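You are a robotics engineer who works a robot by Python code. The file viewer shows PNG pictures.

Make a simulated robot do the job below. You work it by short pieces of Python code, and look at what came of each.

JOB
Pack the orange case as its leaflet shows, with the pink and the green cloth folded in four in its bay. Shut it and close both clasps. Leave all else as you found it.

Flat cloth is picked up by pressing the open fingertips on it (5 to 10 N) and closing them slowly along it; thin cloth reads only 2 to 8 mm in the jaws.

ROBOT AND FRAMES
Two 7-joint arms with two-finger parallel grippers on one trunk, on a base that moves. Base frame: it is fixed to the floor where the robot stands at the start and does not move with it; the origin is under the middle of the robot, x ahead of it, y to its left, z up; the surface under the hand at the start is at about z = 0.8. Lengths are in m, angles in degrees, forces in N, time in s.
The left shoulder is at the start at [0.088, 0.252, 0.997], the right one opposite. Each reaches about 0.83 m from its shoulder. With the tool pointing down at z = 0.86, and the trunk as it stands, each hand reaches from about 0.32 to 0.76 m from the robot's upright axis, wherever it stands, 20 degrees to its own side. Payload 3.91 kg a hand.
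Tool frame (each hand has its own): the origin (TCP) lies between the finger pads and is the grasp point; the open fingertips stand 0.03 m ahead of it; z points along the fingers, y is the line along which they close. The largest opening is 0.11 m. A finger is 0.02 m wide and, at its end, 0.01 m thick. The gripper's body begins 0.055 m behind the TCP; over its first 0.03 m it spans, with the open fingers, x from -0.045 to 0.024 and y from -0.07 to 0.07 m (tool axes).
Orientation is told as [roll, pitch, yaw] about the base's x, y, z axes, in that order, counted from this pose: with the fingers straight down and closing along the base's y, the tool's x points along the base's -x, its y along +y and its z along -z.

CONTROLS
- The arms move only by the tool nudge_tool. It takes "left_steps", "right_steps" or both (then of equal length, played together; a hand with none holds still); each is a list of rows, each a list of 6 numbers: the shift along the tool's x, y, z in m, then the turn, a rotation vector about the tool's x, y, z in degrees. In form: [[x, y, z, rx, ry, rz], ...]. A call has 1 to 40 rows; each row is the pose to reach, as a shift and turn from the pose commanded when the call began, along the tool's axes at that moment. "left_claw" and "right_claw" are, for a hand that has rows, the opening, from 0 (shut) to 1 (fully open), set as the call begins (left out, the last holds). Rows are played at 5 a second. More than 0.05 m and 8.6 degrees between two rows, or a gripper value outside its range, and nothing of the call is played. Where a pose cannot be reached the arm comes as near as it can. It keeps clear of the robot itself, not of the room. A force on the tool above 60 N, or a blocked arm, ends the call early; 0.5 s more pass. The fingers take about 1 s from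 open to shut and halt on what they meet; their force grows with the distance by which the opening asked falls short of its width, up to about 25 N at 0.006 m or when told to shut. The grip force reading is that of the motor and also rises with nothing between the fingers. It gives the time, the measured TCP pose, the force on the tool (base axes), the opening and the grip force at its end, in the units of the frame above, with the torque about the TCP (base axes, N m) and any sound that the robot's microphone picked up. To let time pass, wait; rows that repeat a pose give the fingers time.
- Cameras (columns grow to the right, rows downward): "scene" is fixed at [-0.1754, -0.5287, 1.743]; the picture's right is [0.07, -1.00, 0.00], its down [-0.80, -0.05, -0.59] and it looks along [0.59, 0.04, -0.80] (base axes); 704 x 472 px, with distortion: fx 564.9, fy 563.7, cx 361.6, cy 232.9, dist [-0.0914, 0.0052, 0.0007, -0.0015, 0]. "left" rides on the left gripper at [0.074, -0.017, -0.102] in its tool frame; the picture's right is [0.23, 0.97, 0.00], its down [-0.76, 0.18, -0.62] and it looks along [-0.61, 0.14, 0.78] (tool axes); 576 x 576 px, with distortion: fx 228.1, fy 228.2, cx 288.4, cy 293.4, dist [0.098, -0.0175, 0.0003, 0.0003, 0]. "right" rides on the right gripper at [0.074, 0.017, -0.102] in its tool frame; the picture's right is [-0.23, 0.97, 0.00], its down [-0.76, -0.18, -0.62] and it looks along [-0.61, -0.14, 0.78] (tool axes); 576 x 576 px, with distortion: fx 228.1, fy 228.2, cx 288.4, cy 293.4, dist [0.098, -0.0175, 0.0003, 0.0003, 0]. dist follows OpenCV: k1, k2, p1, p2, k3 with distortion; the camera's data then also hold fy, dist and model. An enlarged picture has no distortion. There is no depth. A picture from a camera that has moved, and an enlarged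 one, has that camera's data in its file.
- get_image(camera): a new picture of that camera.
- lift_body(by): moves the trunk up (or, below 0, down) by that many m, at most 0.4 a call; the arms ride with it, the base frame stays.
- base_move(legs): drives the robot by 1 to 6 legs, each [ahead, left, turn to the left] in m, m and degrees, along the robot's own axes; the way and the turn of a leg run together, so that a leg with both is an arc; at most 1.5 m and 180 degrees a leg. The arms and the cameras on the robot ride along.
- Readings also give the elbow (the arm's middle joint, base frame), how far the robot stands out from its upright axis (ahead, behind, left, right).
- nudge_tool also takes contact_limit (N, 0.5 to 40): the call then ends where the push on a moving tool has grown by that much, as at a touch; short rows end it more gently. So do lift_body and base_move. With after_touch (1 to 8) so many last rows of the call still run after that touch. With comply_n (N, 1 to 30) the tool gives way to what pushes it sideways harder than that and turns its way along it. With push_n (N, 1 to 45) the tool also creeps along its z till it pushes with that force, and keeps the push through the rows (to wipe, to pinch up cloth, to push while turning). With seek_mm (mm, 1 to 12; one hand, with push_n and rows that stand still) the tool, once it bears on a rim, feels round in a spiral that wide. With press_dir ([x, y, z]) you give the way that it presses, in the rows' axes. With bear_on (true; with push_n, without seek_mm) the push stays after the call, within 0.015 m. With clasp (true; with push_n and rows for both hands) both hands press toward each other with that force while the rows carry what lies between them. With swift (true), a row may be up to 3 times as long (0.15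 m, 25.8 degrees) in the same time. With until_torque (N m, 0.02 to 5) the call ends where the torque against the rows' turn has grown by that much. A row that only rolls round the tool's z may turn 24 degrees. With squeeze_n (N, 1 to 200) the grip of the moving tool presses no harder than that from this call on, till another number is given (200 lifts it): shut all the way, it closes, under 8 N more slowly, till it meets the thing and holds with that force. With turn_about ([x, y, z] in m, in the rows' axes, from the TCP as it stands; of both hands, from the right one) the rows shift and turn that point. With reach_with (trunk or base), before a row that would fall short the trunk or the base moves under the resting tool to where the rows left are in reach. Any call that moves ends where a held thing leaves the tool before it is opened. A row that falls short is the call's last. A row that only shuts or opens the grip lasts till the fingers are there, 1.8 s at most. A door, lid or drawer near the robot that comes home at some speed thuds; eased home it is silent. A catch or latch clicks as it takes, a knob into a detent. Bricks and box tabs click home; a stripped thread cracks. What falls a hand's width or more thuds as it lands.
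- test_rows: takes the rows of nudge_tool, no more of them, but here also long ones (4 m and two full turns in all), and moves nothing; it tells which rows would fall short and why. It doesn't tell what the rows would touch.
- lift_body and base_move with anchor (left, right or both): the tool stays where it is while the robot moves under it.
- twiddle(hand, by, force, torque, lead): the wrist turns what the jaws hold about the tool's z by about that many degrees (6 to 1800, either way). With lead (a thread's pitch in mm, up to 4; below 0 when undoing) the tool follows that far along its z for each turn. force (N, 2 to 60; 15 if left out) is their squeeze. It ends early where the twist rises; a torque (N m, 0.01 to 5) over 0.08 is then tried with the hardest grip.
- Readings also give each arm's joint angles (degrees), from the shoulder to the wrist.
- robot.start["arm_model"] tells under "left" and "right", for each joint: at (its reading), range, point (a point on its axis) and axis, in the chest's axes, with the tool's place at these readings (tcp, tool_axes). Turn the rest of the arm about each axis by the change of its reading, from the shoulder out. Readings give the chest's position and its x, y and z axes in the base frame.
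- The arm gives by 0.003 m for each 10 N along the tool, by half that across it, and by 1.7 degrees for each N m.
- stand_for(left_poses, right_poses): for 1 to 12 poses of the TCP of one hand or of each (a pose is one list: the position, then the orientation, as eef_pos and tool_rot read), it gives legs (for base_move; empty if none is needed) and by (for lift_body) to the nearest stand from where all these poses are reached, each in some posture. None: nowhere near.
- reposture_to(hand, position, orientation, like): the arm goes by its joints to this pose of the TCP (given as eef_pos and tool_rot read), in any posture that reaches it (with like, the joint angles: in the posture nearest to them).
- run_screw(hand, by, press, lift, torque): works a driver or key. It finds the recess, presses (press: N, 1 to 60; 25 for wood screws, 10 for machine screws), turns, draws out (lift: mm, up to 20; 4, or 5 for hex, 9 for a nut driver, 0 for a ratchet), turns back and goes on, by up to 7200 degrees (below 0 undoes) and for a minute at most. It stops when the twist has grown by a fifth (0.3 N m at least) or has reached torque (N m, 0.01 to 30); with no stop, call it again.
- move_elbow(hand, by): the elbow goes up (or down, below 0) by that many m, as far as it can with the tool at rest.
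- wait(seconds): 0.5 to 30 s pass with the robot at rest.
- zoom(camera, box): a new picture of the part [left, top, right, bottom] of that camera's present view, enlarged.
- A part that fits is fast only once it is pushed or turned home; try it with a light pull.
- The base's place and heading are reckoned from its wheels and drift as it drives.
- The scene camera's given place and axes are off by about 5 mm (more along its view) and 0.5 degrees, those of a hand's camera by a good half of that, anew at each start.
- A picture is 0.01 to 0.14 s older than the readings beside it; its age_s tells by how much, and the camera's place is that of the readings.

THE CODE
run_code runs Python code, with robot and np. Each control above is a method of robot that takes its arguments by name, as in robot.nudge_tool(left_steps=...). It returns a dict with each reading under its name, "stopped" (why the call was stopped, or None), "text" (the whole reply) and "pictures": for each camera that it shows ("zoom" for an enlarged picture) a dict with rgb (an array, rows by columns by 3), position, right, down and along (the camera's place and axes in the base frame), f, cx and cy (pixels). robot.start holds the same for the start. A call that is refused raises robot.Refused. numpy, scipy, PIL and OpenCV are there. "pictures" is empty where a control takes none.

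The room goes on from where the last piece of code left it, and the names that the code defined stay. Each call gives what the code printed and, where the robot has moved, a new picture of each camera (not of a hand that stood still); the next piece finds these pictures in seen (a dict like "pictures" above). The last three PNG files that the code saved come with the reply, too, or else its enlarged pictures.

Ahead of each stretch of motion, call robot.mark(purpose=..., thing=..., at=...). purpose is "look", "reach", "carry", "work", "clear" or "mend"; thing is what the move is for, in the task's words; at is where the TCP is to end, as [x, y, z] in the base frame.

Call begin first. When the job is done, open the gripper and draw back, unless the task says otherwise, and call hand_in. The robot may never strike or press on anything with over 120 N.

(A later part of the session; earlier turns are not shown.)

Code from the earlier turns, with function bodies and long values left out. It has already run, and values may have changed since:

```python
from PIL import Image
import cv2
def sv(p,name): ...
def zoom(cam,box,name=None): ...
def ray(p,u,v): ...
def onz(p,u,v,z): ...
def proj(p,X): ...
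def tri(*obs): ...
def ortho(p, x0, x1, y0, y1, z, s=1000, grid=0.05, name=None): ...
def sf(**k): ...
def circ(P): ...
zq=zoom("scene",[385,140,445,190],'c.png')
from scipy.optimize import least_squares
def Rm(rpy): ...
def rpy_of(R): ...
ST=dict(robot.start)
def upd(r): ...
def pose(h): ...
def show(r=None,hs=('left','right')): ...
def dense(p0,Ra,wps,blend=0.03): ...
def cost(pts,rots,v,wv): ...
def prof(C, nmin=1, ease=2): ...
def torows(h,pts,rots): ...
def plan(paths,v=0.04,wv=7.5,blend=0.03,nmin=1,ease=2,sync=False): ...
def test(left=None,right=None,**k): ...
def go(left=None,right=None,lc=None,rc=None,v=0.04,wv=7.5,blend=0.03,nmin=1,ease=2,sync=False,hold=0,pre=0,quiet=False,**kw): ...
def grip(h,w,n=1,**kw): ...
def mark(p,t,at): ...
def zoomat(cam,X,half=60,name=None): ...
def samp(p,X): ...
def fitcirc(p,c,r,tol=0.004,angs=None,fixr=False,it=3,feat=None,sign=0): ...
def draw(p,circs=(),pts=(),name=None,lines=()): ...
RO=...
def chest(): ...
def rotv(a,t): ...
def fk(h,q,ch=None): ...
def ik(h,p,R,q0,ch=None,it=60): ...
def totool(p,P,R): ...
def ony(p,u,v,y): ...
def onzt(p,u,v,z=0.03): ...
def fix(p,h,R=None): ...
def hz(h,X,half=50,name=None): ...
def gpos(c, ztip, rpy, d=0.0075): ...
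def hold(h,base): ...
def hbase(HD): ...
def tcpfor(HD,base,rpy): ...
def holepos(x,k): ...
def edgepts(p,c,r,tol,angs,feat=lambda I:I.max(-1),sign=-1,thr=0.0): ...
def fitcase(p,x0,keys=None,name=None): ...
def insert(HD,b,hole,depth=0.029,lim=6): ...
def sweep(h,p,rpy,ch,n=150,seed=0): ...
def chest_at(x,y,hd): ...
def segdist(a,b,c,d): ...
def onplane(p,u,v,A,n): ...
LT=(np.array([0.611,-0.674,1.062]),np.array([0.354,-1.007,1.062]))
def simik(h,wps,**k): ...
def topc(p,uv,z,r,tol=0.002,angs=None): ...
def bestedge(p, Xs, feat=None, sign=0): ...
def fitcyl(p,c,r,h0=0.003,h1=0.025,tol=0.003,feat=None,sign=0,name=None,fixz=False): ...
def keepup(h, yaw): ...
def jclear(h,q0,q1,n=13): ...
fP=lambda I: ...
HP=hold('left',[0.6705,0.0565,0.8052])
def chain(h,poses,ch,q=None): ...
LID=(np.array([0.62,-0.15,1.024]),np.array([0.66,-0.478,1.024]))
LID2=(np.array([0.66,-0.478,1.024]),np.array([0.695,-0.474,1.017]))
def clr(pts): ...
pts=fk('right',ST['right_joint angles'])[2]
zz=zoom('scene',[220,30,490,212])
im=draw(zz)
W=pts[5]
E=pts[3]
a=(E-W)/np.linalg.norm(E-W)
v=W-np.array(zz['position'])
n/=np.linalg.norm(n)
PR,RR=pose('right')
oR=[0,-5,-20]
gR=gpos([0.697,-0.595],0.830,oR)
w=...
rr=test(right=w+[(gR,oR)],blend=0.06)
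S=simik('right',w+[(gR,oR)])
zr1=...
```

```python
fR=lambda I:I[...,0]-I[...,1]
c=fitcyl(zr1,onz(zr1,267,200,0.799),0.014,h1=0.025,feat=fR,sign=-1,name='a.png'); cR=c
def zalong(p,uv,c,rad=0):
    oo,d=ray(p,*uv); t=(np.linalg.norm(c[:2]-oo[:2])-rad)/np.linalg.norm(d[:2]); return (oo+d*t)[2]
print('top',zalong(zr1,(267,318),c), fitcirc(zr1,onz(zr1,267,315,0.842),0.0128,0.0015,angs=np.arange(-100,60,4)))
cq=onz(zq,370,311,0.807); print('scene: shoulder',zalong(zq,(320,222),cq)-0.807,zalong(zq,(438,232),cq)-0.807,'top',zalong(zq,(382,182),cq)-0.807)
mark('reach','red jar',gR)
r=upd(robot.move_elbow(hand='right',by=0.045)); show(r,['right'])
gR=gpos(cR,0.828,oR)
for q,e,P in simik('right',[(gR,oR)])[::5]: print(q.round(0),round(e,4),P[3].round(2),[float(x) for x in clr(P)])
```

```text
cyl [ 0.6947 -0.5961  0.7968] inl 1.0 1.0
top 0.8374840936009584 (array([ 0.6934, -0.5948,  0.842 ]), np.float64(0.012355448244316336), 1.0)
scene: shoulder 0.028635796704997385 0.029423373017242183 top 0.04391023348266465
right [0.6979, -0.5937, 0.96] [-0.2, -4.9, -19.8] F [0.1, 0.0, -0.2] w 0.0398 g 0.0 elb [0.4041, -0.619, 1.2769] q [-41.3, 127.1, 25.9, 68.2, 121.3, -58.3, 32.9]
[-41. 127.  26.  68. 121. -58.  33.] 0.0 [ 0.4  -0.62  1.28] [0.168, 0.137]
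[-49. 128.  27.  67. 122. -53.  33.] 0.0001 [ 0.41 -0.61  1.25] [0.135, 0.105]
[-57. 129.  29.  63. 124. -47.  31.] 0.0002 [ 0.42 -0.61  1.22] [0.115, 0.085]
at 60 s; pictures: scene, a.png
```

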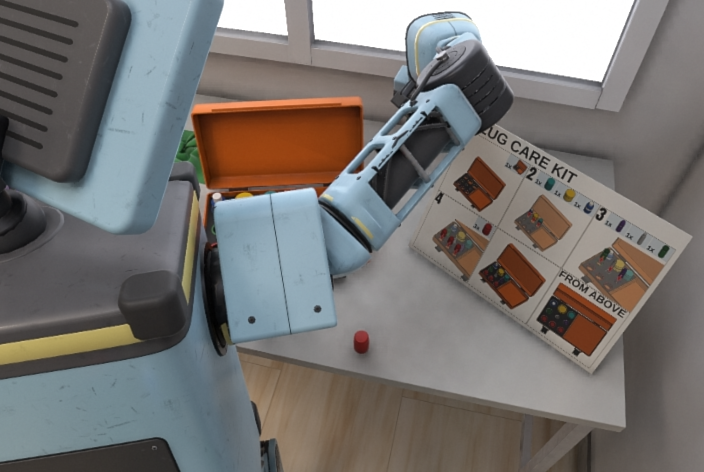

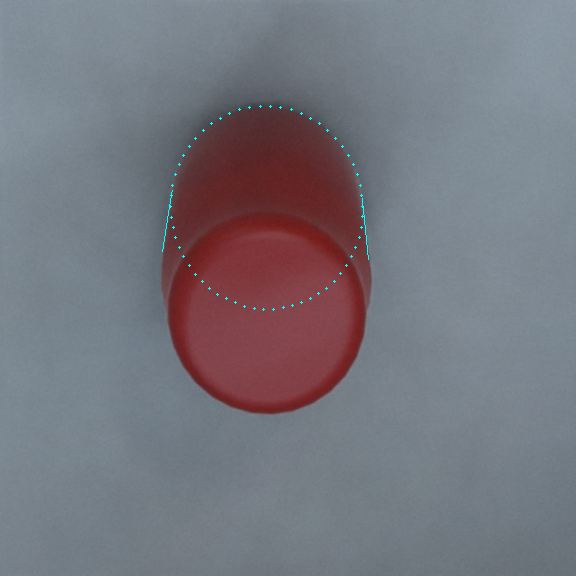

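```python
pr=fix(robot.get_image(camera='right')['pictures']['right'],'right'); print('stand foot',onz(pr,170,190,0.798),onz(pr,118,0,0.798))
oR=[0,-8,-38]; gR=gpos(cR,0.8285,oR,d=0.006)
w=[(gR+[0,0,0.04],oR),(gR,oR)]
print([float(x) for x in clr(simik('right',w)[-1][2])])
rr=test(right=w)
if 'fall short' not in rr['text']:
    r=go(right=w,rc=0.046,v=0.025,blend=0.01); print(clr(fk('right',ST['right_joint angles'])[2]))
    zr2_=hz('right',cR+[0,0,0.025],50)
    c=fitcyl(zr2_,cR,0.014,h1=0.024,tol=0.002,feat=fR,sign=-1)
    if np.linalg.norm((c-cR)[:2])<0.003:
        grip('right',0)
        zr3_=hz('right',cR+[0,0,0.025],50)
        cR2=fitcyl(zr3_,c,0.014,h1=0.02,tol=0.002,feat=fR,sign=-1,name='a.png')
```

```text
stand foot [ 0.6398 -0.6979  0.798 ] [ 0.5484 -0.6253  0.798 ]
[0.103, 0.095]
6 rows: every row is in reach
right [0.6919, -0.5939, 0.8576] [0.1, -8.0, -38.0] F [0.4, 0.0, -0.1] w 0.0458 g 0.1 elb [0.4271, -0.6001, 1.2329] q [-54.6, 130.6, 24.3, 66.5, 120.8, -43.9, 54.5]
(np.float64(0.103), np.float64(0.095))
cyl [ 0.6948 -0.5962  0.7983] inl 1.0 1.0
right [0.692, -0.5939, 0.8581] [0.1, -8.0, -38.0] F [0.4, 0.1, 0.0] w 0.0244 g 25.0 elb [0.4272, -0.6001, 1.2341] q [-54.5, 130.6, 24.3, 66.6, 120.7, -43.8, 54.5]
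cyl [ 0.695  -0.5961  0.7982] inl 0.84 1.0
at 63 s; pictures: scene, right, a.png
```

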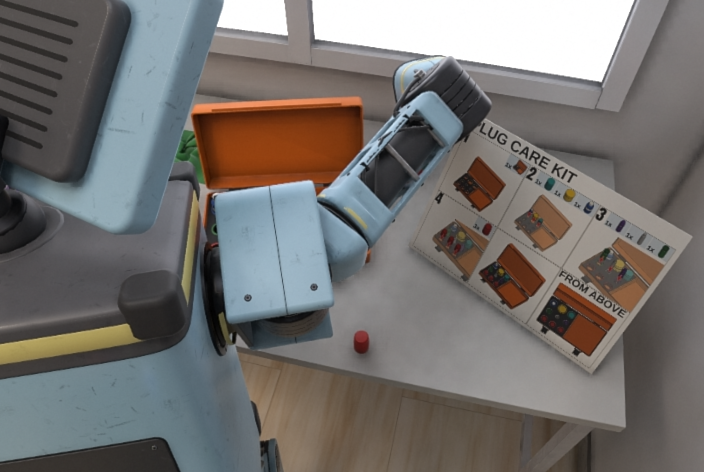

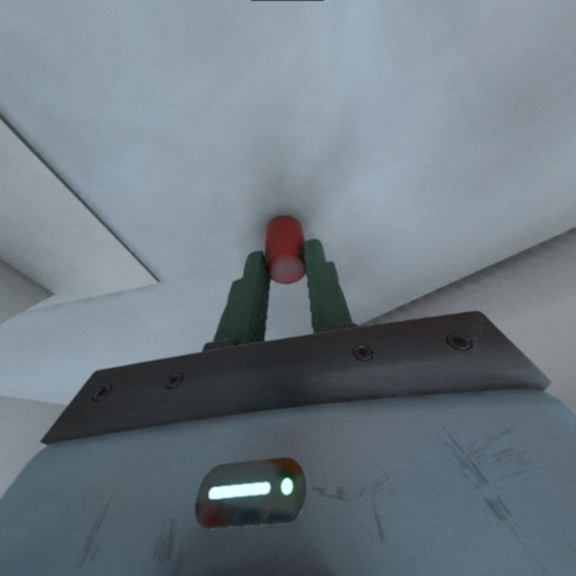

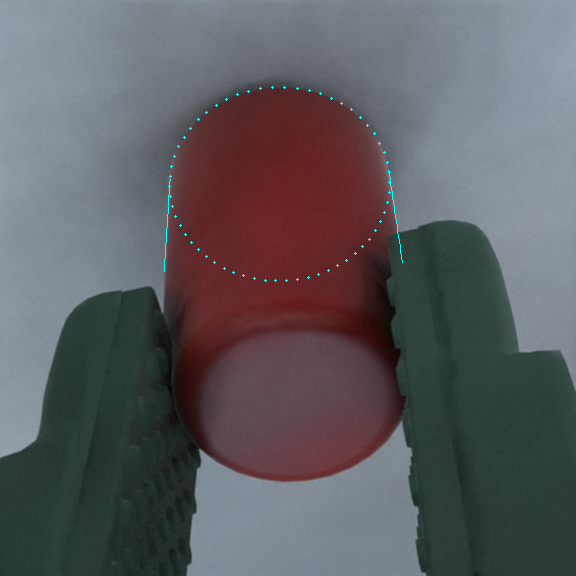

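```python
HR=hold('right',cR2)
PR,RR=pose('right')
wr=[(PR+[0,0,0.05],RR),([0.703,-0.59,1.0],keepup('right',-22)),([0.70,-0.585,1.135],keepup('right',-15)),([0.52,-0.51,1.12],keepup('right',10))]
wl=[([0.435,-0.045,1.0],keepup('left',15))]
rr=test(left=wl,right=wr,blend=0.06)
if 'fall short' not in rr['text']:
    mark('carry','red jar',wr[-1][0])
    r=go(left=wl,right=wr,blend=0.06)
    mark('carry','purple tube',[0.46,-0.15,1.0])
    r=upd(robot.base_move(legs=[[0,0,-15]])); show(r); print(ST['robot x, y, heading'])
    pl=fix(robot.get_image(camera='left')['pictures']['left'],'left')
    CL=fitcase(pl,[0.500,-0.245,0.828,0],name='a.png')
```

```text
14 rows: every row is in reach
left [0.4349, -0.0449, 1.0002] [0.4, -8.2, 14.8] F [-0.4, 0.2, -0.2] w 0.0166 g 25.4 elb [0.3021, 0.2359, 1.186] q [106.6, 21.1, -89.3, 111.3, -100.7, 91.0, -90.0]
right [0.5202, -0.5094, 1.1204] [0.0, -8.0, 9.8] F [0.2, -0.1, -0.1] w 0.0244 g 25.1 elb [0.26, -0.7159, 1.3109] q [16.2, 108.5, 11.2, 119.2, 105.1, -81.3, 36.7]
left [0.4583, -0.1545, 1.0003] [0.5, -8.2, -0.4] F [-0.5, 0.2, 0.1] w 0.0166 g 24.5 elb [0.4049, 0.1519, 1.1858] q [106.6, 21.0, -89.4, 111.3, -100.6, 91.0, -90.0]
right [0.4189, -0.6253, 1.1201] [0.2, -8.2, -5.5] F [-0.1, -0.2, -0.3] w 0.0244 g 25.1 elb [0.114, -0.756, 1.3099] q [16.3, 108.3, 11.2, 119.2, 105.1, -81.2, 36.7]
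[0.0375, -0.1911, -0.2]
case [ 0.5013 -0.2445  0.8291 -0.1552] n 331 inl 0.94
at 67 s; pictures: scene, right, left, a.png
```

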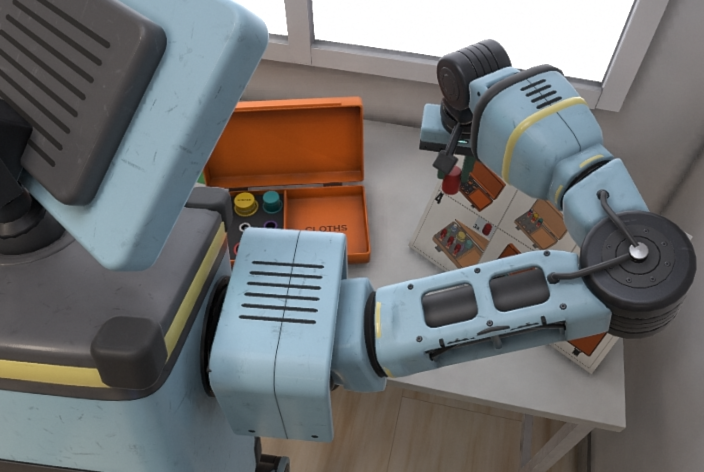

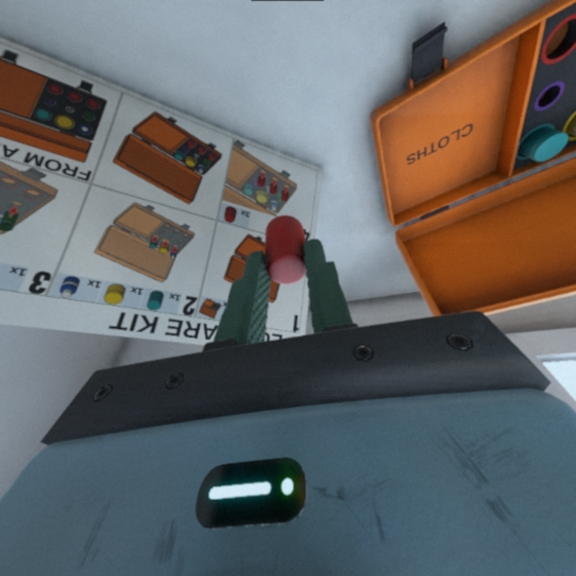

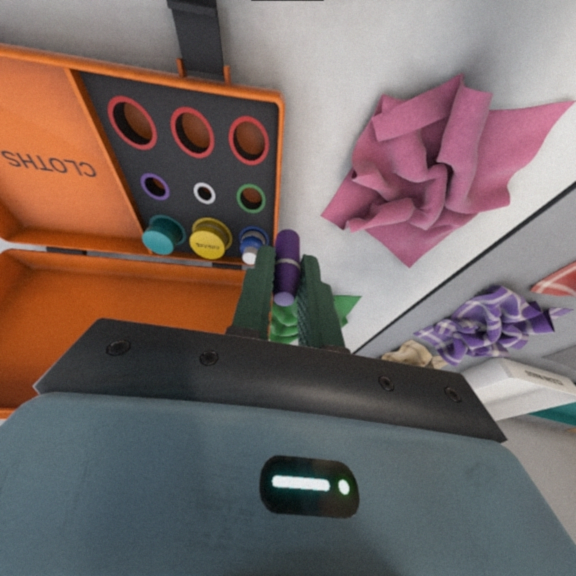

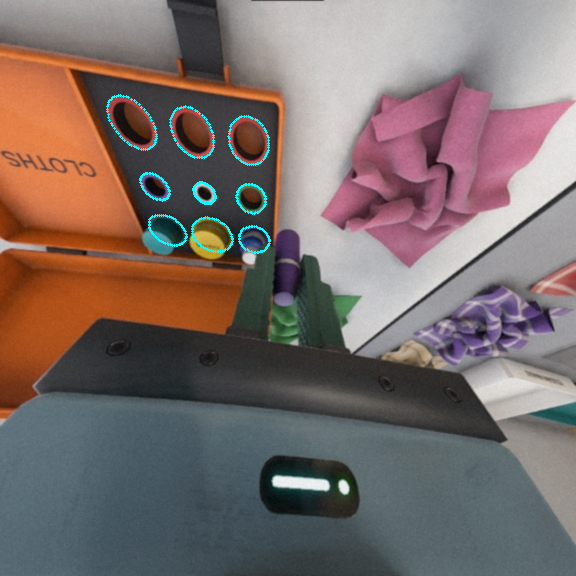

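```python
def upright(HD,yaw):
    f=lambda x:(Rm([x[0],x[1],yaw])@HD['a'])[:2]
    s=least_squares(f,[0,0]).x; return [float(s[0]),float(s[1]),float(yaw)]
def over(HD,key,CASE,yaw,pre=(),gap=0.011,**kw):
    h=HD['h']; o=upright(HD,yaw); hl=holepos(CASE,key); t=tcpfor(HD,hl+[0,0,gap],o)
    w=[(p,o if oo is None else oo) for p,oo in pre]+[(t+[-0.008,0,0.045],o),(t,o)]
    rr=test(**{h:w+[(t-[0,0,gap+0.02],o)]},**kw)
    if 'fall short' in rr['text']: return None
    return w,t-[0,0,gap+0.019]
def aim(HD,key,CASE,rad,feat,sign=-1):
    h=HD['h']
    z6=fix(zoom(h,[130,20,450,340]),h); CASE=fitcase(z6,CASE)
    b=hbase(HD); z5=hz(h,b+[0,0,0.008],42); hl=holepos(CASE,key)
    v=b-np.array(z5['position']); a0=np.degrees(np.arctan2(v[1],v[0]))+180
    chk=fitcirc(z5,b,rad,0.0012,angs=a0+np.arange(-55,56,4),fixr=True,feat=feat,sign=sign); print('held',b,chk)
    hc=fitcirc(z5,hl,RO[key],0.001,angs=a0+np.arange(-85,86,4),fixr=True,feat=lambda I:I.max(-1),sign=-1); print('hole',hl,hc)
    draw(z5,[(chk[0],rad),(hl,RO[key])],name='a.png')
    return CASE,chk[0],hl
w,at=over(HP,'purple',CL,0)
mark('carry','purple tube',at)
r=go(left=w,v=0.035)
CL,b,hl=aim(HP,'purple',CL,0.009,fP)
```

```text
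8 rows: every row is in reach
left [0.5038, -0.2955, 0.8965] [0.0, -8.2, -0.2] F [-0.4, 0.5, 0.3] w 0.0166 g 24.9 elb [0.4041, 0.001, 1.1311] q [97.6, -5.2, -96.1, 75.0, -108.4, 81.2, -97.3]
case [ 0.5019 -0.2454  0.8292 -0.0878] n 281 inl 0.99
held [ 0.508  -0.2956  0.84  ] (array([ 0.508 , -0.2956,  0.84  ]), 0.009, 1.0)
hole [ 0.5087 -0.2968  0.8292] (array([ 0.5089, -0.2967,  0.8292]), np.float64(0.013787776600393192), 1.0)
at 69 s; pictures: scene, left, a.png
```

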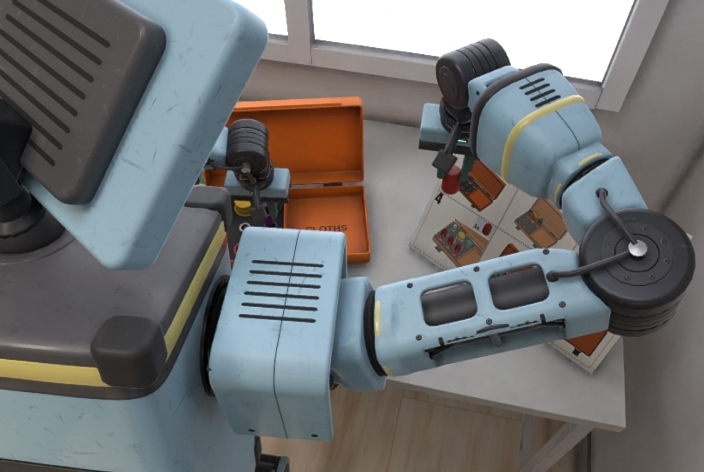

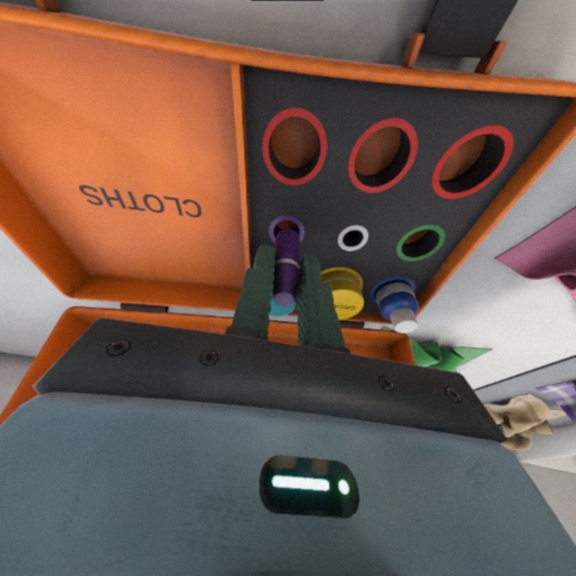

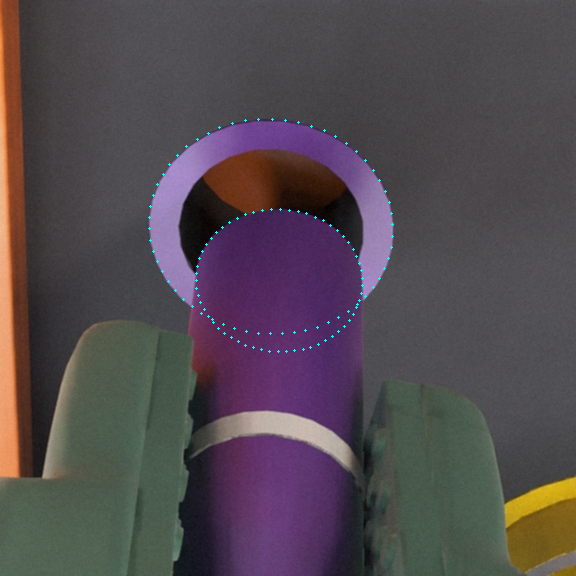

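```python
def seat(HD,b,hl):
    z0=pose(HD['h'])[0][2]; r=insert(HD,b,hl,depth=0.025,lim=5)
    return hl[2]-(b[2]+pose(HD['h'])[0][2]-z0)
d=seat(HP,b,hl)
if d>0.015:
    PL,RL=pose('left'); oS=[0,-4,-25]; gS=gpos([0.286,-0.327],0.835,oS)
    w=[(PL+[0,0,0.055],RL),([0.42,-0.305,0.94],[0,-6,-10]),(gS+[0,0,0.075],oS),(gS+[0,0,0.055],oS)]
    rr=test(left=w+[(gS,oS)],blend=0.04)
    mark('clear','purple tube',PL+[0,0,0.055]); grip('left',0.026)
    if 'fall short' not in rr['text']:
        mark('reach','silver piece',gS)
        r=go(left=w,blend=0.04)
        zs1=hz('left',[0.286,-0.327,0.835],45,'a.png')
```

```text
STOPPED: stopped in row 9 (left hand): the force on the tool changed by as much as was asked; the commanded pose now lies on the row's line, as far along as the tool got
left [0.5044, -0.2966, 0.8661] [0.1, -8.3, -0.2] F [0.3, 0.6, 0.6] w 0.0166 g 25.2 elb [0.3992, -0.0051, 1.115] q [94.9, -6.2, -98.1, 72.0, -110.2, 78.3, -98.0]
base depth under foam 0.0196
11 rows: every row is in reach
left [0.5044, -0.2966, 0.866] [0.1, -8.2, -0.2] F [-0.2, 0.2, 0.2] w 0.0257 g 0.1 elb [0.3991, -0.0038, 1.115] q [94.9, -6.2, -98.1, 72.0, -110.2, 78.4, -98.0]
left [0.2853, -0.3269, 0.9201] [-0.2, -4.0, -24.8] F [-0.3, 0.4, 0.1] w 0.0257 g 0.1 elb [0.394, -0.0381, 1.1341] q [97.9, -12.1, -98.9, 105.0, -106.5, 86.8, -85.9]
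at 74 s; pictures: scene, left, a.png
```

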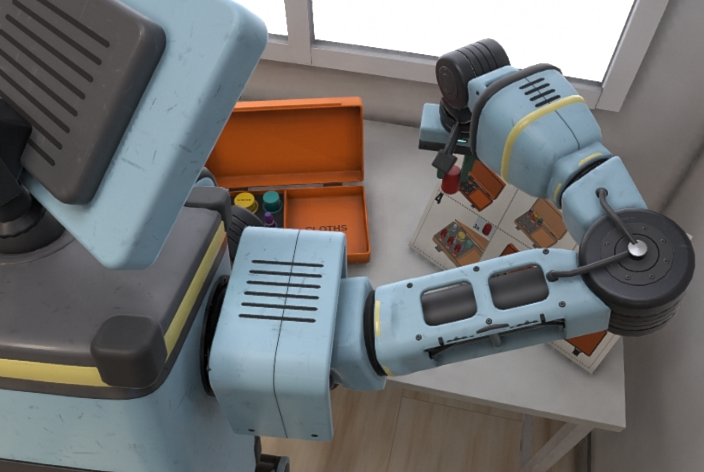

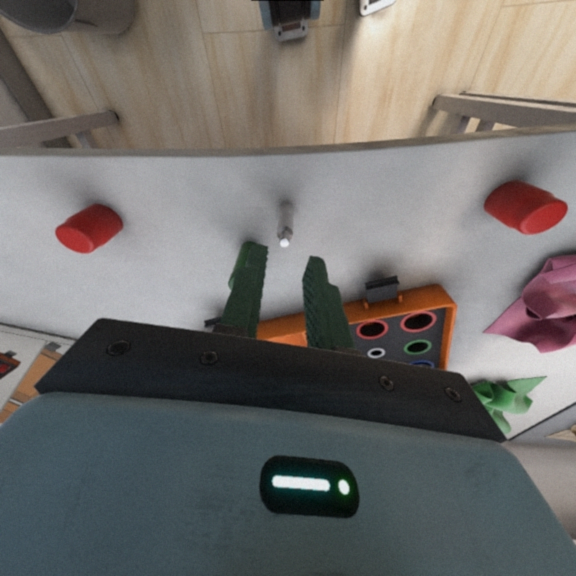

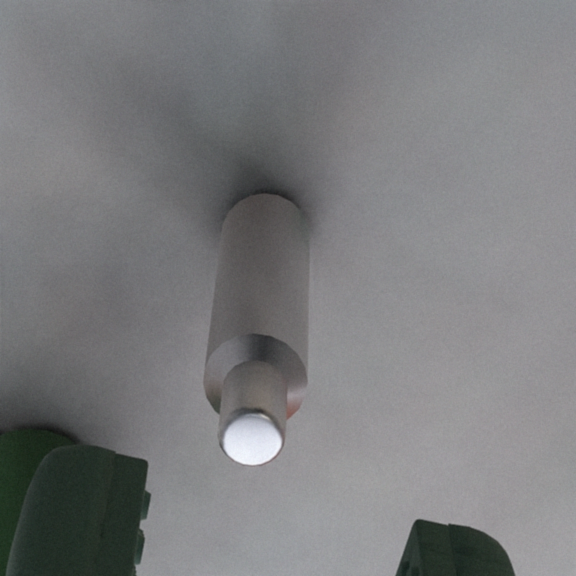

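```python
c=fitcyl(zs1,onz(zs1,266,232,0.806),0.0066,h1=0.035,tol=0.002,name='a.png')
print('shoulder',zalong(zs1,(257,335),c,0.0066),'top',zalong(zs1,(252,438),c))
for z in (0.804,0.806,0.808): print(fitcirc(zs1,onz(zs1,266,232,z),0.0066,0.0015,angs=np.arange(100,220,5),fixr=True))
print(circ([onz(zs1,u,v,0.85) for u,v in ((204,380),(215,351),(257,335),(295,352),(308,382),(295,412),(212,405))]))
```

```text
cyl [ 0.2892 -0.3304  0.8007] inl 0.92 0.9
shoulder 0.8459742911645356 top 0.8594439753064963
(array([ 0.288, -0.33 ,  0.804]), 0.0066, 0.8333333333333334)
(array([ 0.2872, -0.3298,  0.806 ]), 0.0066, 0.8333333333333334)
(array([ 0.2865, -0.3296,  0.808 ]), 0.0066, 0.8333333333333334)
(array([ 0.2869, -0.3298]), np.float64(0.006365987893188292), np.float64(5.998939231705153e-05))
at 74 s; pictures: a.png
```

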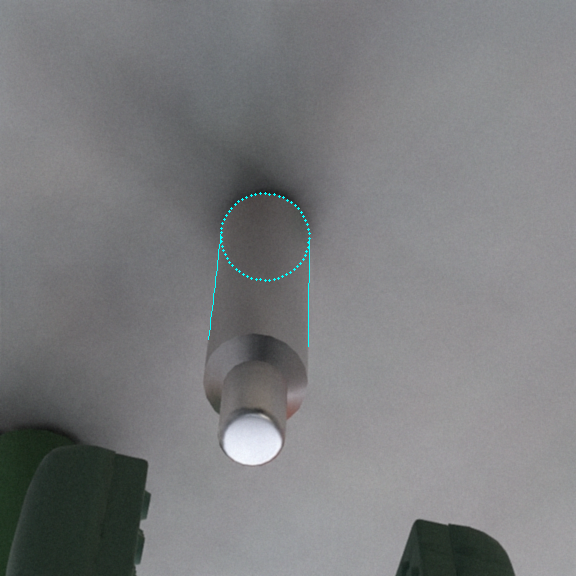

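```python
cS=np.array([0.2874,-0.3298,0.8055]); gS=gpos(cS,0.832,oS,d=0.008)
mark('reach','silver piece',gS)
r=go(left=[(gS+[0,0,0.04],oS),(gS,oS)],lc=0.032,v=0.02,blend=0.01)
zs2_=hz('left',cS+[0,0,0.03],45,'b.png')
c=fitcyl(zs2_,cS,0.00645,h1=0.035,tol=0.002)
c2=fitcirc(zs2_,cS,0.00645,0.002,angs=np.arange(100,220,5),fixr=True); print(c2)
if np.linalg.norm((c2[0]-cS)[:2])<0.003:
    grip('left',0)
    zs3=hz('left',cS+[0,0,0.03],45)
    c=fitcyl(zs3,c2[0],0.00645,h1=0.02,tol=0.002,name='a.png'); c3=fitcirc(zs3,c2[0],0.00645,0.0015,angs=np.arange(100,220,5),fixr=True); print(c3)
```

```text
left [0.2859, -0.3294, 0.8622] [0.2, -3.8, -25.1] F [-0.5, 0.3, 0.2] w 0.0317 g 0.0 elb [0.3859, -0.0419, 1.106] q [93.3, -13.0, -105.5, 100.2, -111.5, 81.9, -87.6]
cyl [ 0.2882 -0.3303  0.8046] inl 0.86 1.0
(array([ 0.2878, -0.3301,  0.8055]), 0.00645, 0.875)
left [0.2859, -0.3296, 0.8622] [0.2, -3.8, -25.1] F [-0.3, 0.3, 0.1] w 0.0117 g 25.3 elb [0.3859, -0.0419, 1.106] q [93.3, -13.0, -105.5, 100.2, -111.5, 81.9, -87.6]
cyl [ 0.2957 -0.3315  0.7903] inl 0.7 0.67
(array([ 0.2877, -0.3301,  0.8055]), 0.00645, 0.875)
at 77 s; pictures: scene, left, b.png, a.png
```

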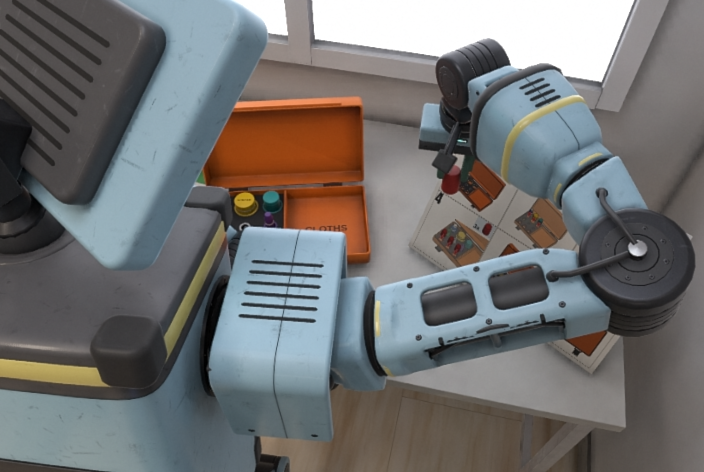

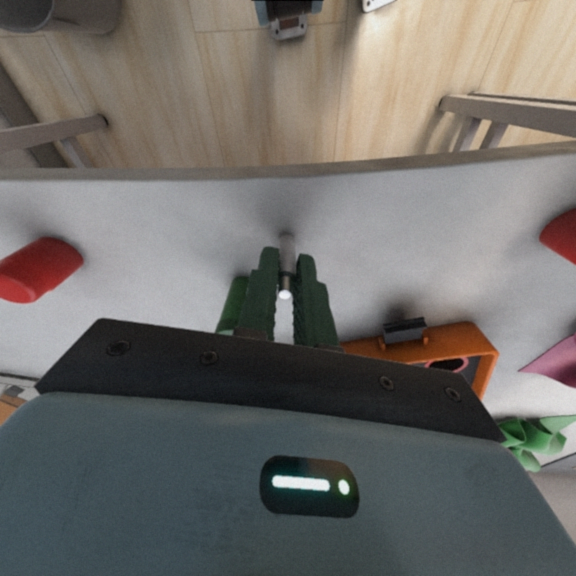

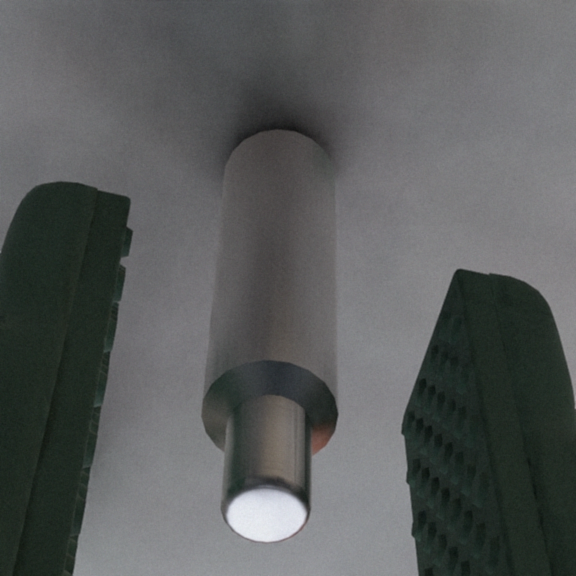

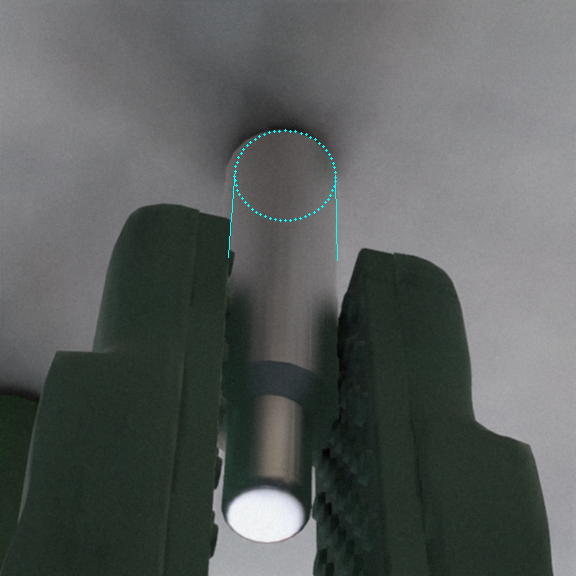

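```python
HSv=hold('left',[0.2878,-0.3302,0.8053]); PL,RL=pose('left')
w,at=over(HSv,'silver',CL,0,pre=[(PL+[0,0,0.085],RL)],blend=0.04)
mark('carry','silver piece',at)
r=go(left=w,blend=0.04)
CL,b,hl=aim(HSv,'silver',CL,0.00645,None,0)
```

```text
11 rows: every row is in reach
left [0.5, -0.2443, 0.8968] [0.1, -3.8, 0.0] F [-0.5, 0.2, -0.5] w 0.0117 g 24.9 elb [0.4091, 0.0512, 1.1321] q [97.5, 3.3, -95.5, 82.5, -104.6, 81.9, -98.7]
case [ 0.5022 -0.2453  0.8293 -0.1039] n 303 inl 0.99
held [ 0.502  -0.2441  0.8399] (array([ 0.5022, -0.2444,  0.8399]), 0.00645, 1.0)
hole [ 0.5022 -0.2453  0.8293] (array([ 0.5024, -0.2452,  0.8293]), np.float64(0.011362772171279454), 1.0)
at 79 s; pictures: scene, left, a.png
```

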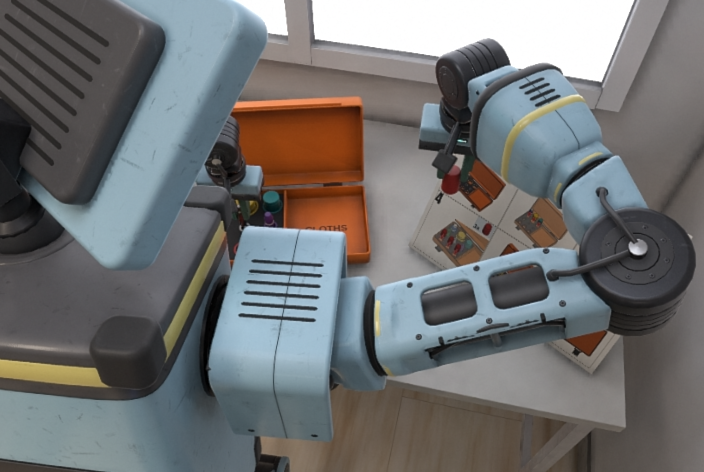

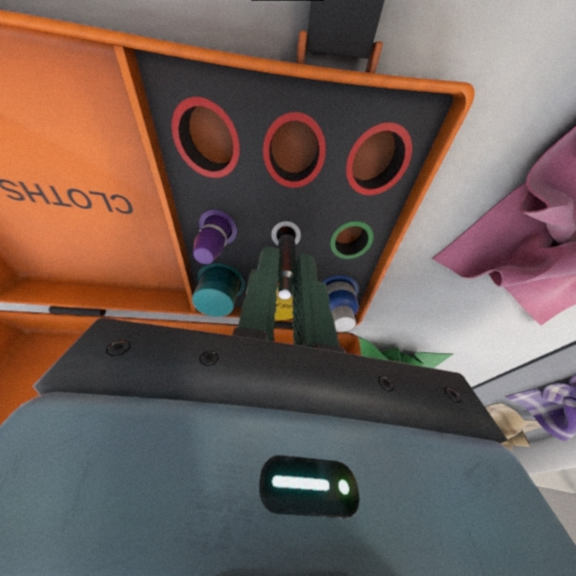

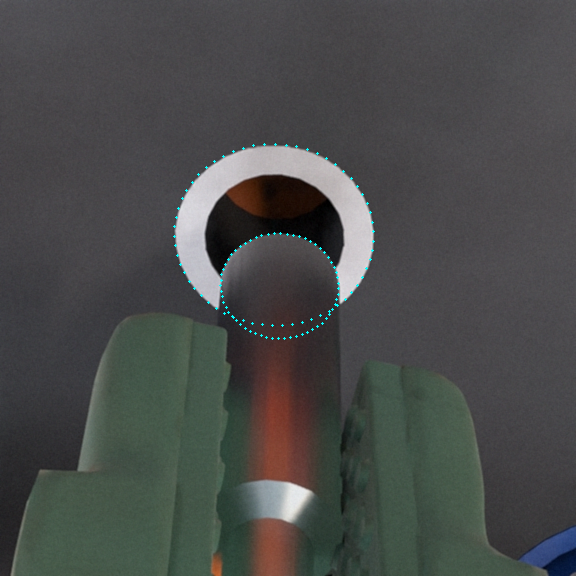

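```python
d=seat(HSv,b,hl)
if d>0.015:
    PL,RL=pose('left'); oG=[0,-8,-40]; gG=gpos([0.3217,-0.376],0.843,oG)
    w=[(PL+[0,0,0.06],RL),([0.42,-0.31,0.945],[0,-6,-20]),(gG+[0,0,0.065],oG),(gG+[0,0,0.048],oG)]
    rr=test(left=w+[(gG,oG)],blend=0.04)
    mark('clear','silver piece',PL+[0,0,0.06]); grip('left',0.026)
    if 'fall short' not in rr['text']:
        mark('reach','green tube',gG)
        r=go(left=w,blend=0.04,lc=0.030)
        zg1=hz('left',[0.3217,-0.376,0.835],48,'a.png')
        fG=lambda I:I[...,1]-I[...,0]
        c=fitcyl(zg1,[0.3217,-0.376,0.8055],0.0115,h1=0.03,tol=0.004,feat=fG,sign=-1,name='b.png')
```

```text
STOPPED: stopped in row 9 (left hand): the force on the tool changed by as much as was asked; the commanded pose now lies on the row's line, as far along as the tool got
left [0.4992, -0.2464, 0.8675] [0.1, -3.8, 0.0] F [-0.7, 0.3, 0.3] w 0.0117 g 25.1 elb [0.4052, 0.0451, 1.117] q [95.0, 2.4, -97.3, 80.0, -106.6, 79.4, -99.4]
base depth under foam 0.0187
11 rows: every row is in reach
left [0.4997, -0.2464, 0.8674] [0.0, -3.8, 0.0] F [-0.4, 0.2, 0.2] w 0.0257 g 0.1 elb [0.4052, 0.0451, 1.117] q [95.0, 2.4, -97.3, 80.0, -106.6, 79.4, -99.4]
left [0.3192, -0.3738, 0.9208] [0.2, -7.9, -39.9] F [-0.4, 0.8, 0.1] w 0.0296 g 0.0 elb [0.3859, -0.0641, 1.145] q [99.3, -16.9, -99.3, 93.8, -107.6, 82.2, -106.8]
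cyl [ 0.3226 -0.3758  0.8037] inl 0.88 0.93
at 84 s; pictures: scene, left, a.png, b.png
```

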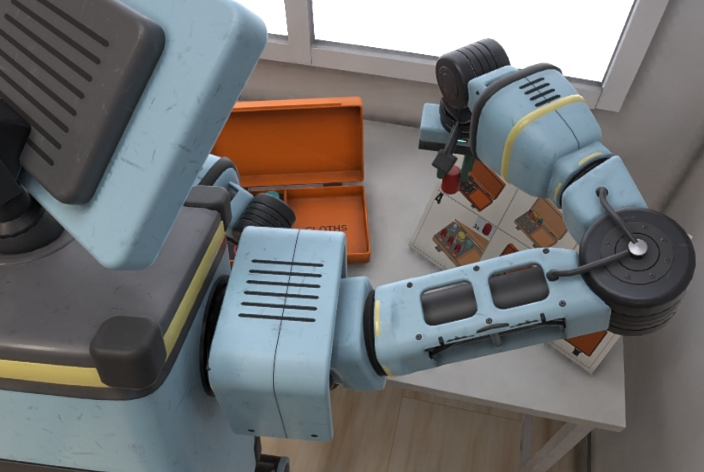

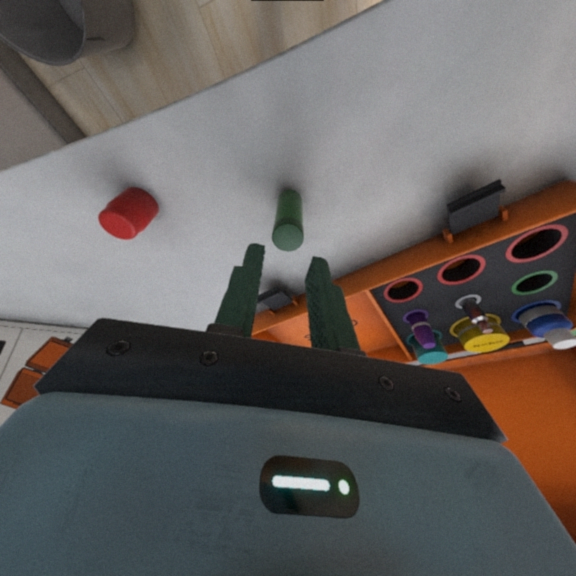

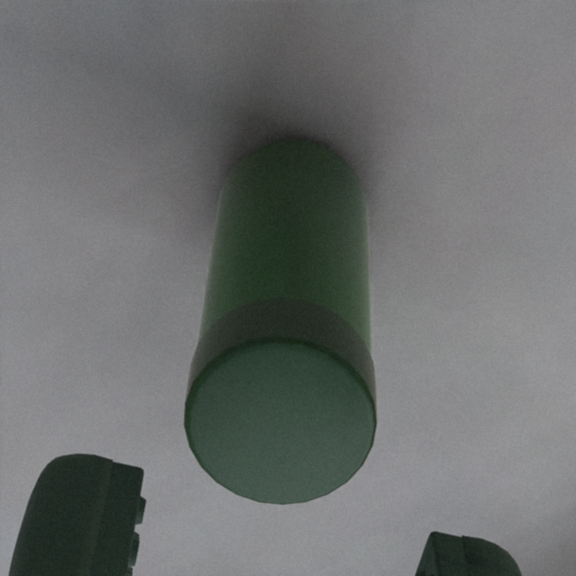

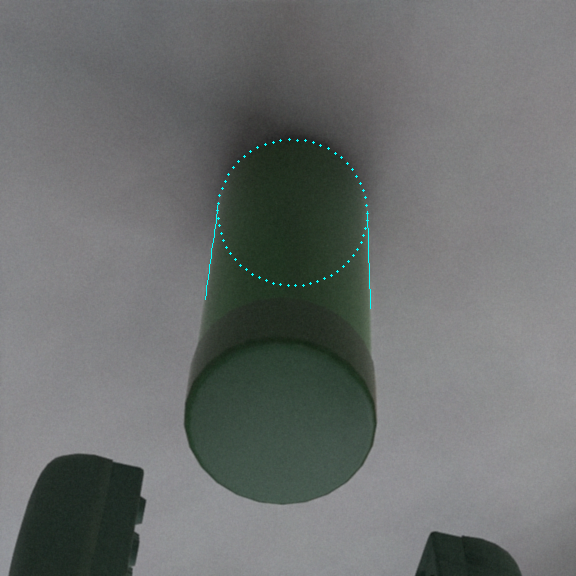

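```python
cG=np.array([0.3219,-0.3753,0.805]); print('top',zalong(zg1,(281,418),cG))
gG=gpos(cG,0.843,oG,d=0.01)
r=go(left=[(gG+[0,0,0.035],oG),(gG,oG)],lc=0.044,v=0.015,blend=0.01)
zg2=hz('left',cG+[0,0,0.03],55)
c=fitcyl(zg2,cG,0.0115,h1=0.03,tol=0.002,feat=fG,sign=-1)
if np.linalg.norm((c-cG)[:2])<0.003:
    grip('left',0)
    zg3=hz('left',cG+[0,0,0.03],55)
    c=fitcyl(zg3,c,0.0115,h1=0.028,tol=0.002,feat=fG,sign=-1,name='b.png'); c3=fitcirc(zg3,cG,0.0115,0.0015,angs=np.arange(85,205,5),fixr=True,feat=fG,sign=-1); print(c3)
    if np.linalg.norm((c-c3[0])[:2])<0.002:
        HG=hold('left',(c+c3[0])/2); PL,RL=pose('left')
        w,at=over(HG,'green',CL,0,pre=[(PL+[0,0,0.08],RL),([0.42,-0.23,0.955],upright(HG,-10))],blend=0.04)
        mark('carry','green tube',at)
        r=go(left=w,blend=0.04)
        CL,b,hl=aim(HG,'green',CL,0.0115,fG)
```

```text
top 0.8614958447063834
left [0.3198, -0.3736, 0.8718] [-0.1, -8.2, -39.8] F [0.0, 0.1, 0.4] w 0.0437 g 0.1 elb [0.381, -0.0642, 1.12] q [95.1, -17.0, -104.6, 90.9, -111.7, 77.4, -107.2]
cyl [ 0.3237 -0.3767  0.8027] inl 0.6 0.97
left [0.3198, -0.3736, 0.8718] [-0.1, -8.2, -39.8] F [-0.3, 0.3, 0.3] w 0.0226 g 24.8 elb [0.381, -0.0642, 1.12] q [95.1, -17.0, -104.6, 90.9, -111.8, 77.4, -107.1]
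cyl [ 0.3231 -0.376   0.8045] inl 0.8 1.0
(array([ 0.3228, -0.376 ,  0.805 ]), 0.0115, 1.0)
12 rows: every row is in reach
left [0.4923, -0.195, 0.9079] [-0.1, -8.1, -0.4] F [-0.1, 0.3, 0.1] w 0.0226 g 24.9 elb [0.4079, 0.105, 1.1421] q [99.1, 12.7, -96.6, 95.8, -108.8, 81.5, -94.7]
case [ 0.5023 -0.2452  0.8292 -0.1483] n 263 inl 0.99
held [ 0.4961 -0.1948  0.8408] (array([ 0.4964, -0.1952,  0.8408]), 0.0115, 1.0)
hole [ 0.4956 -0.1937  0.8292] (array([ 0.4957, -0.1937,  0.8292]), np.float64(0.01627609433185086), 1.0)
at 89 s; pictures: scene, left, b.png, a.png
```

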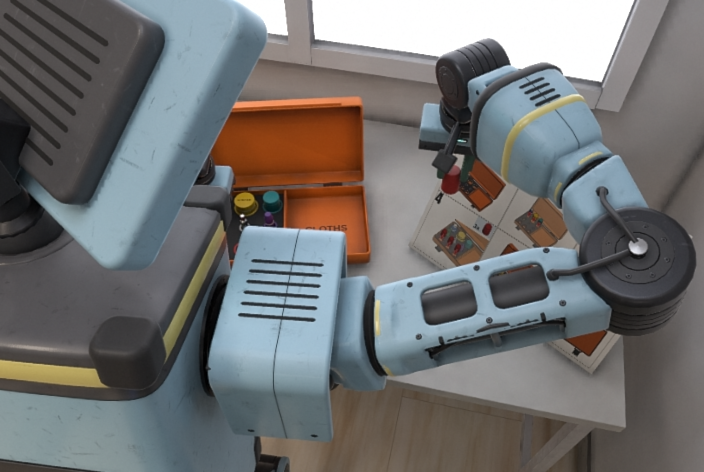

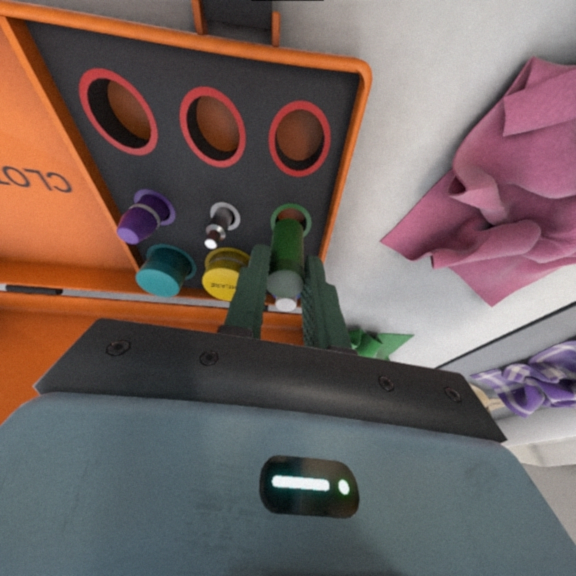

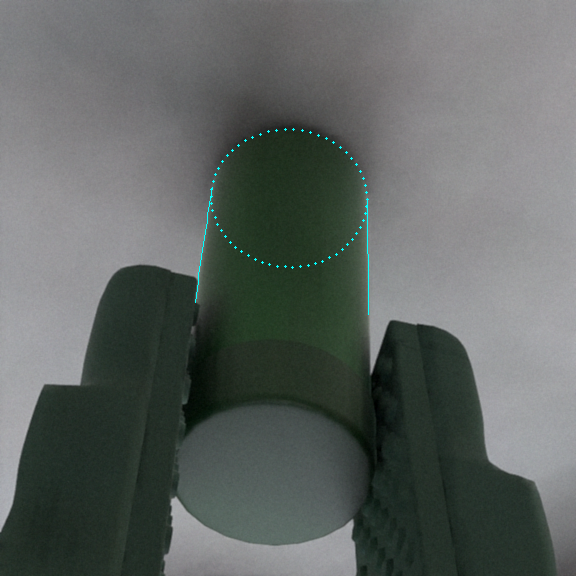

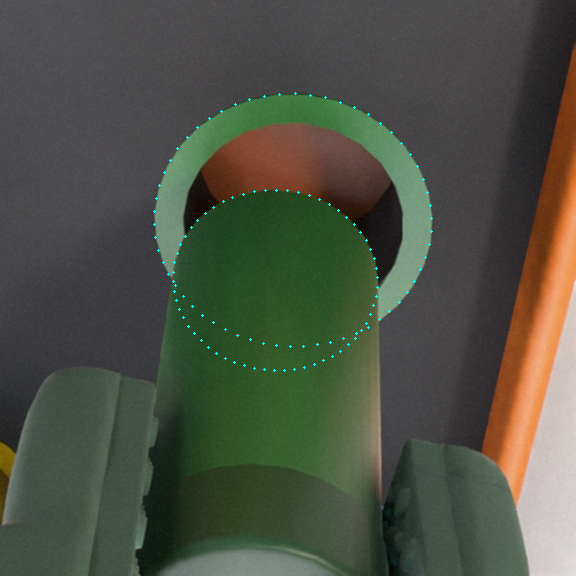

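```python
d=seat(HG,b,hl)
if d>0.015:
    PL,RL=pose('left'); oR1=[0,-3,0]; g1=gpos([0.316,-0.148],0.836,oR1)
    w=[(PL+[0,0,0.045],RL),([0.40,-0.17,0.935],[0,-5,0]),(g1+[0,0,0.055],oR1),(g1+[0,0,0.04],oR1)]
    rr=test(left=w+[(g1,oR1)],blend=0.04)
    mark('clear','green tube',PL+[0,0,0.045]); grip('left',0.034)
    if 'fall short' not in rr['text']:
        mark('reach','red jar',g1)
        r=go(left=w,blend=0.04)
        zr1=hz('left',[0.316,-0.148,0.825],45)
        c=fitcyl(zr1,[0.316,-0.148,0.8055],0.014,h1=0.024,tol=0.005,feat=fR,sign=-1,name='a.png')
```

```text
STOPPED: stopped in row 9 (left hand): the force on the tool changed by as much as was asked; the commanded pose now lies on the row's line, as far along as the tool got
left [0.4922, -0.1928, 0.8769] [-0.1, -8.1, -0.4] F [-0.3, 0.5, 0.3] w 0.0226 g 25.4 elb [0.4049, 0.1041, 1.126] q [96.4, 12.5, -98.6, 94.0, -111.5, 78.9, -95.0]
base depth under foam 0.0194
9 rows: every row is in reach
left [0.4922, -0.1928, 0.8768] [-0.1, -8.1, -0.4] F [-0.2, 0.6, 0.1] w 0.0346 g 0.0 elb [0.4049, 0.1041, 1.126] q [96.4, 12.5, -98.6, 94.1, -111.5, 78.9, -95.0]
left [0.3142, -0.1493, 0.9062] [-0.1, -3.2, 0.2] F [0.2, 0.1, 0.1] w 0.0346 g 0.0 elb [0.3949, 0.145, 1.1191] q [95.0, 19.7, -100.2, 130.3, -112.8, 88.6, -67.2]
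cyl [ 0.3172 -0.1482  0.8039] inl 1.0 1.0
at 94 s; pictures: scene, left, a.png
```

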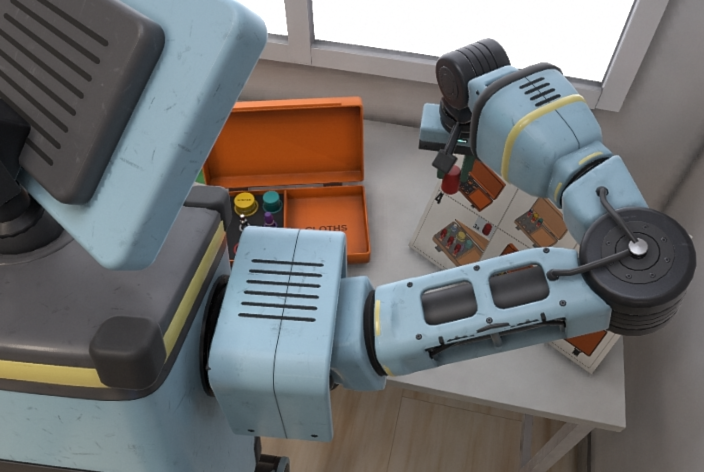

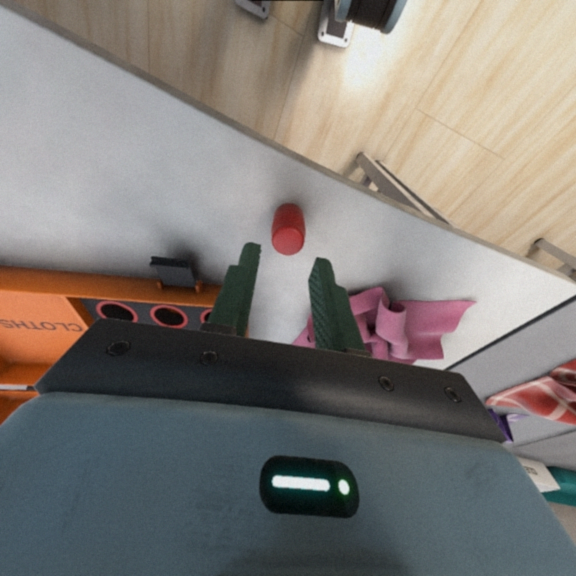

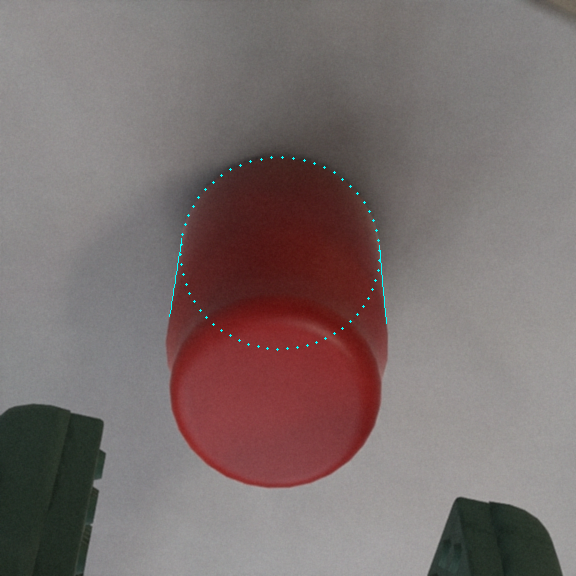

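```python
c1=np.array([0.3168,-0.1482,0.805]); g1=gpos(c1,0.8355,oR1,d=0.006)
r=go(left=[(g1+[0,0,0.028],oR1),(g1,oR1)],lc=0.046,v=0.013,blend=0.01)
zr2_=hz('left',c1+[0,0,0.02],50)
c=fitcyl(zr2_,c1,0.014,h1=0.024,tol=0.002,feat=fR,sign=-1)
if np.linalg.norm((c-c1)[:2])<0.003:
    grip('left',0)
    zr3_=hz('left',c1+[0,0,0.02],50)
    c=fitcyl(zr3_,c,0.014,h1=0.02,tol=0.002,feat=fR,sign=-1,name='b.png'); c3=fitcirc(zr3_,c1,0.014,0.0015,angs=np.arange(135,250,5),fixr=True,feat=fR,sign=-1); print(c3)
    if np.linalg.norm((c-c3[0])[:2])<0.002:
        H1=hold('left',(c+c3[0])/2); PL,RL=pose('left')
        w,at=over(H1,'red1',CL,7,pre=[(PL+[0,0,0.07],RL)],blend=0.04)
        mark('carry','red jar',at)
        r=go(left=w,blend=0.04,v=0.035)
        CL,b,hl=aim(H1,'red1',CL,0.014,fR)
```

```text
left [0.3157, -0.1481, 0.8649] [-0.1, -2.6, -0.2] F [-0.7, -0.1, 0.1] w 0.0465 g 0.0 elb [0.388, 0.147, 1.0969] q [91.2, 19.9, -104.2, 126.7, -118.2, 85.3, -69.6]
cyl [ 0.3174 -0.1486  0.8042] inl 1.0 1.0
left [0.3158, -0.1482, 0.8652] [-0.1, -2.6, -0.2] F [-0.5, 0.1, 0.2] w 0.0244 g 25.2 elb [0.388, 0.147, 1.0969] q [91.2, 19.9, -104.2, 126.7, -118.1, 85.3, -69.6]
cyl [ 0.3173 -0.1483  0.8043] inl 0.84 1.0
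(array([ 0.3171, -0.1484,  0.805 ]), 0.014, 1.0)
9 rows: every row is in reach
left [0.4411, -0.2005, 0.9007] [0.2, -2.8, 7.2] F [-0.3, 0.2, 0.0] w 0.0244 g 24.6 elb [0.4048, 0.1031, 1.127] q [96.2, 12.3, -95.4, 101.2, -106.8, 85.2, -82.1]
case [ 0.5025 -0.2453  0.8293 -0.1499] n 215 inl 0.98
held [ 0.4427 -0.2001  0.8402] (array([ 0.4432, -0.2003,  0.8402]), 0.014, 1.0)
hole [ 0.4425 -0.201   0.8293] (array([ 0.4425, -0.2008,  0.8293]), np.float64(0.018784365787618), 1.0)
at 99 s; pictures: scene, left, b.png, a.png
```

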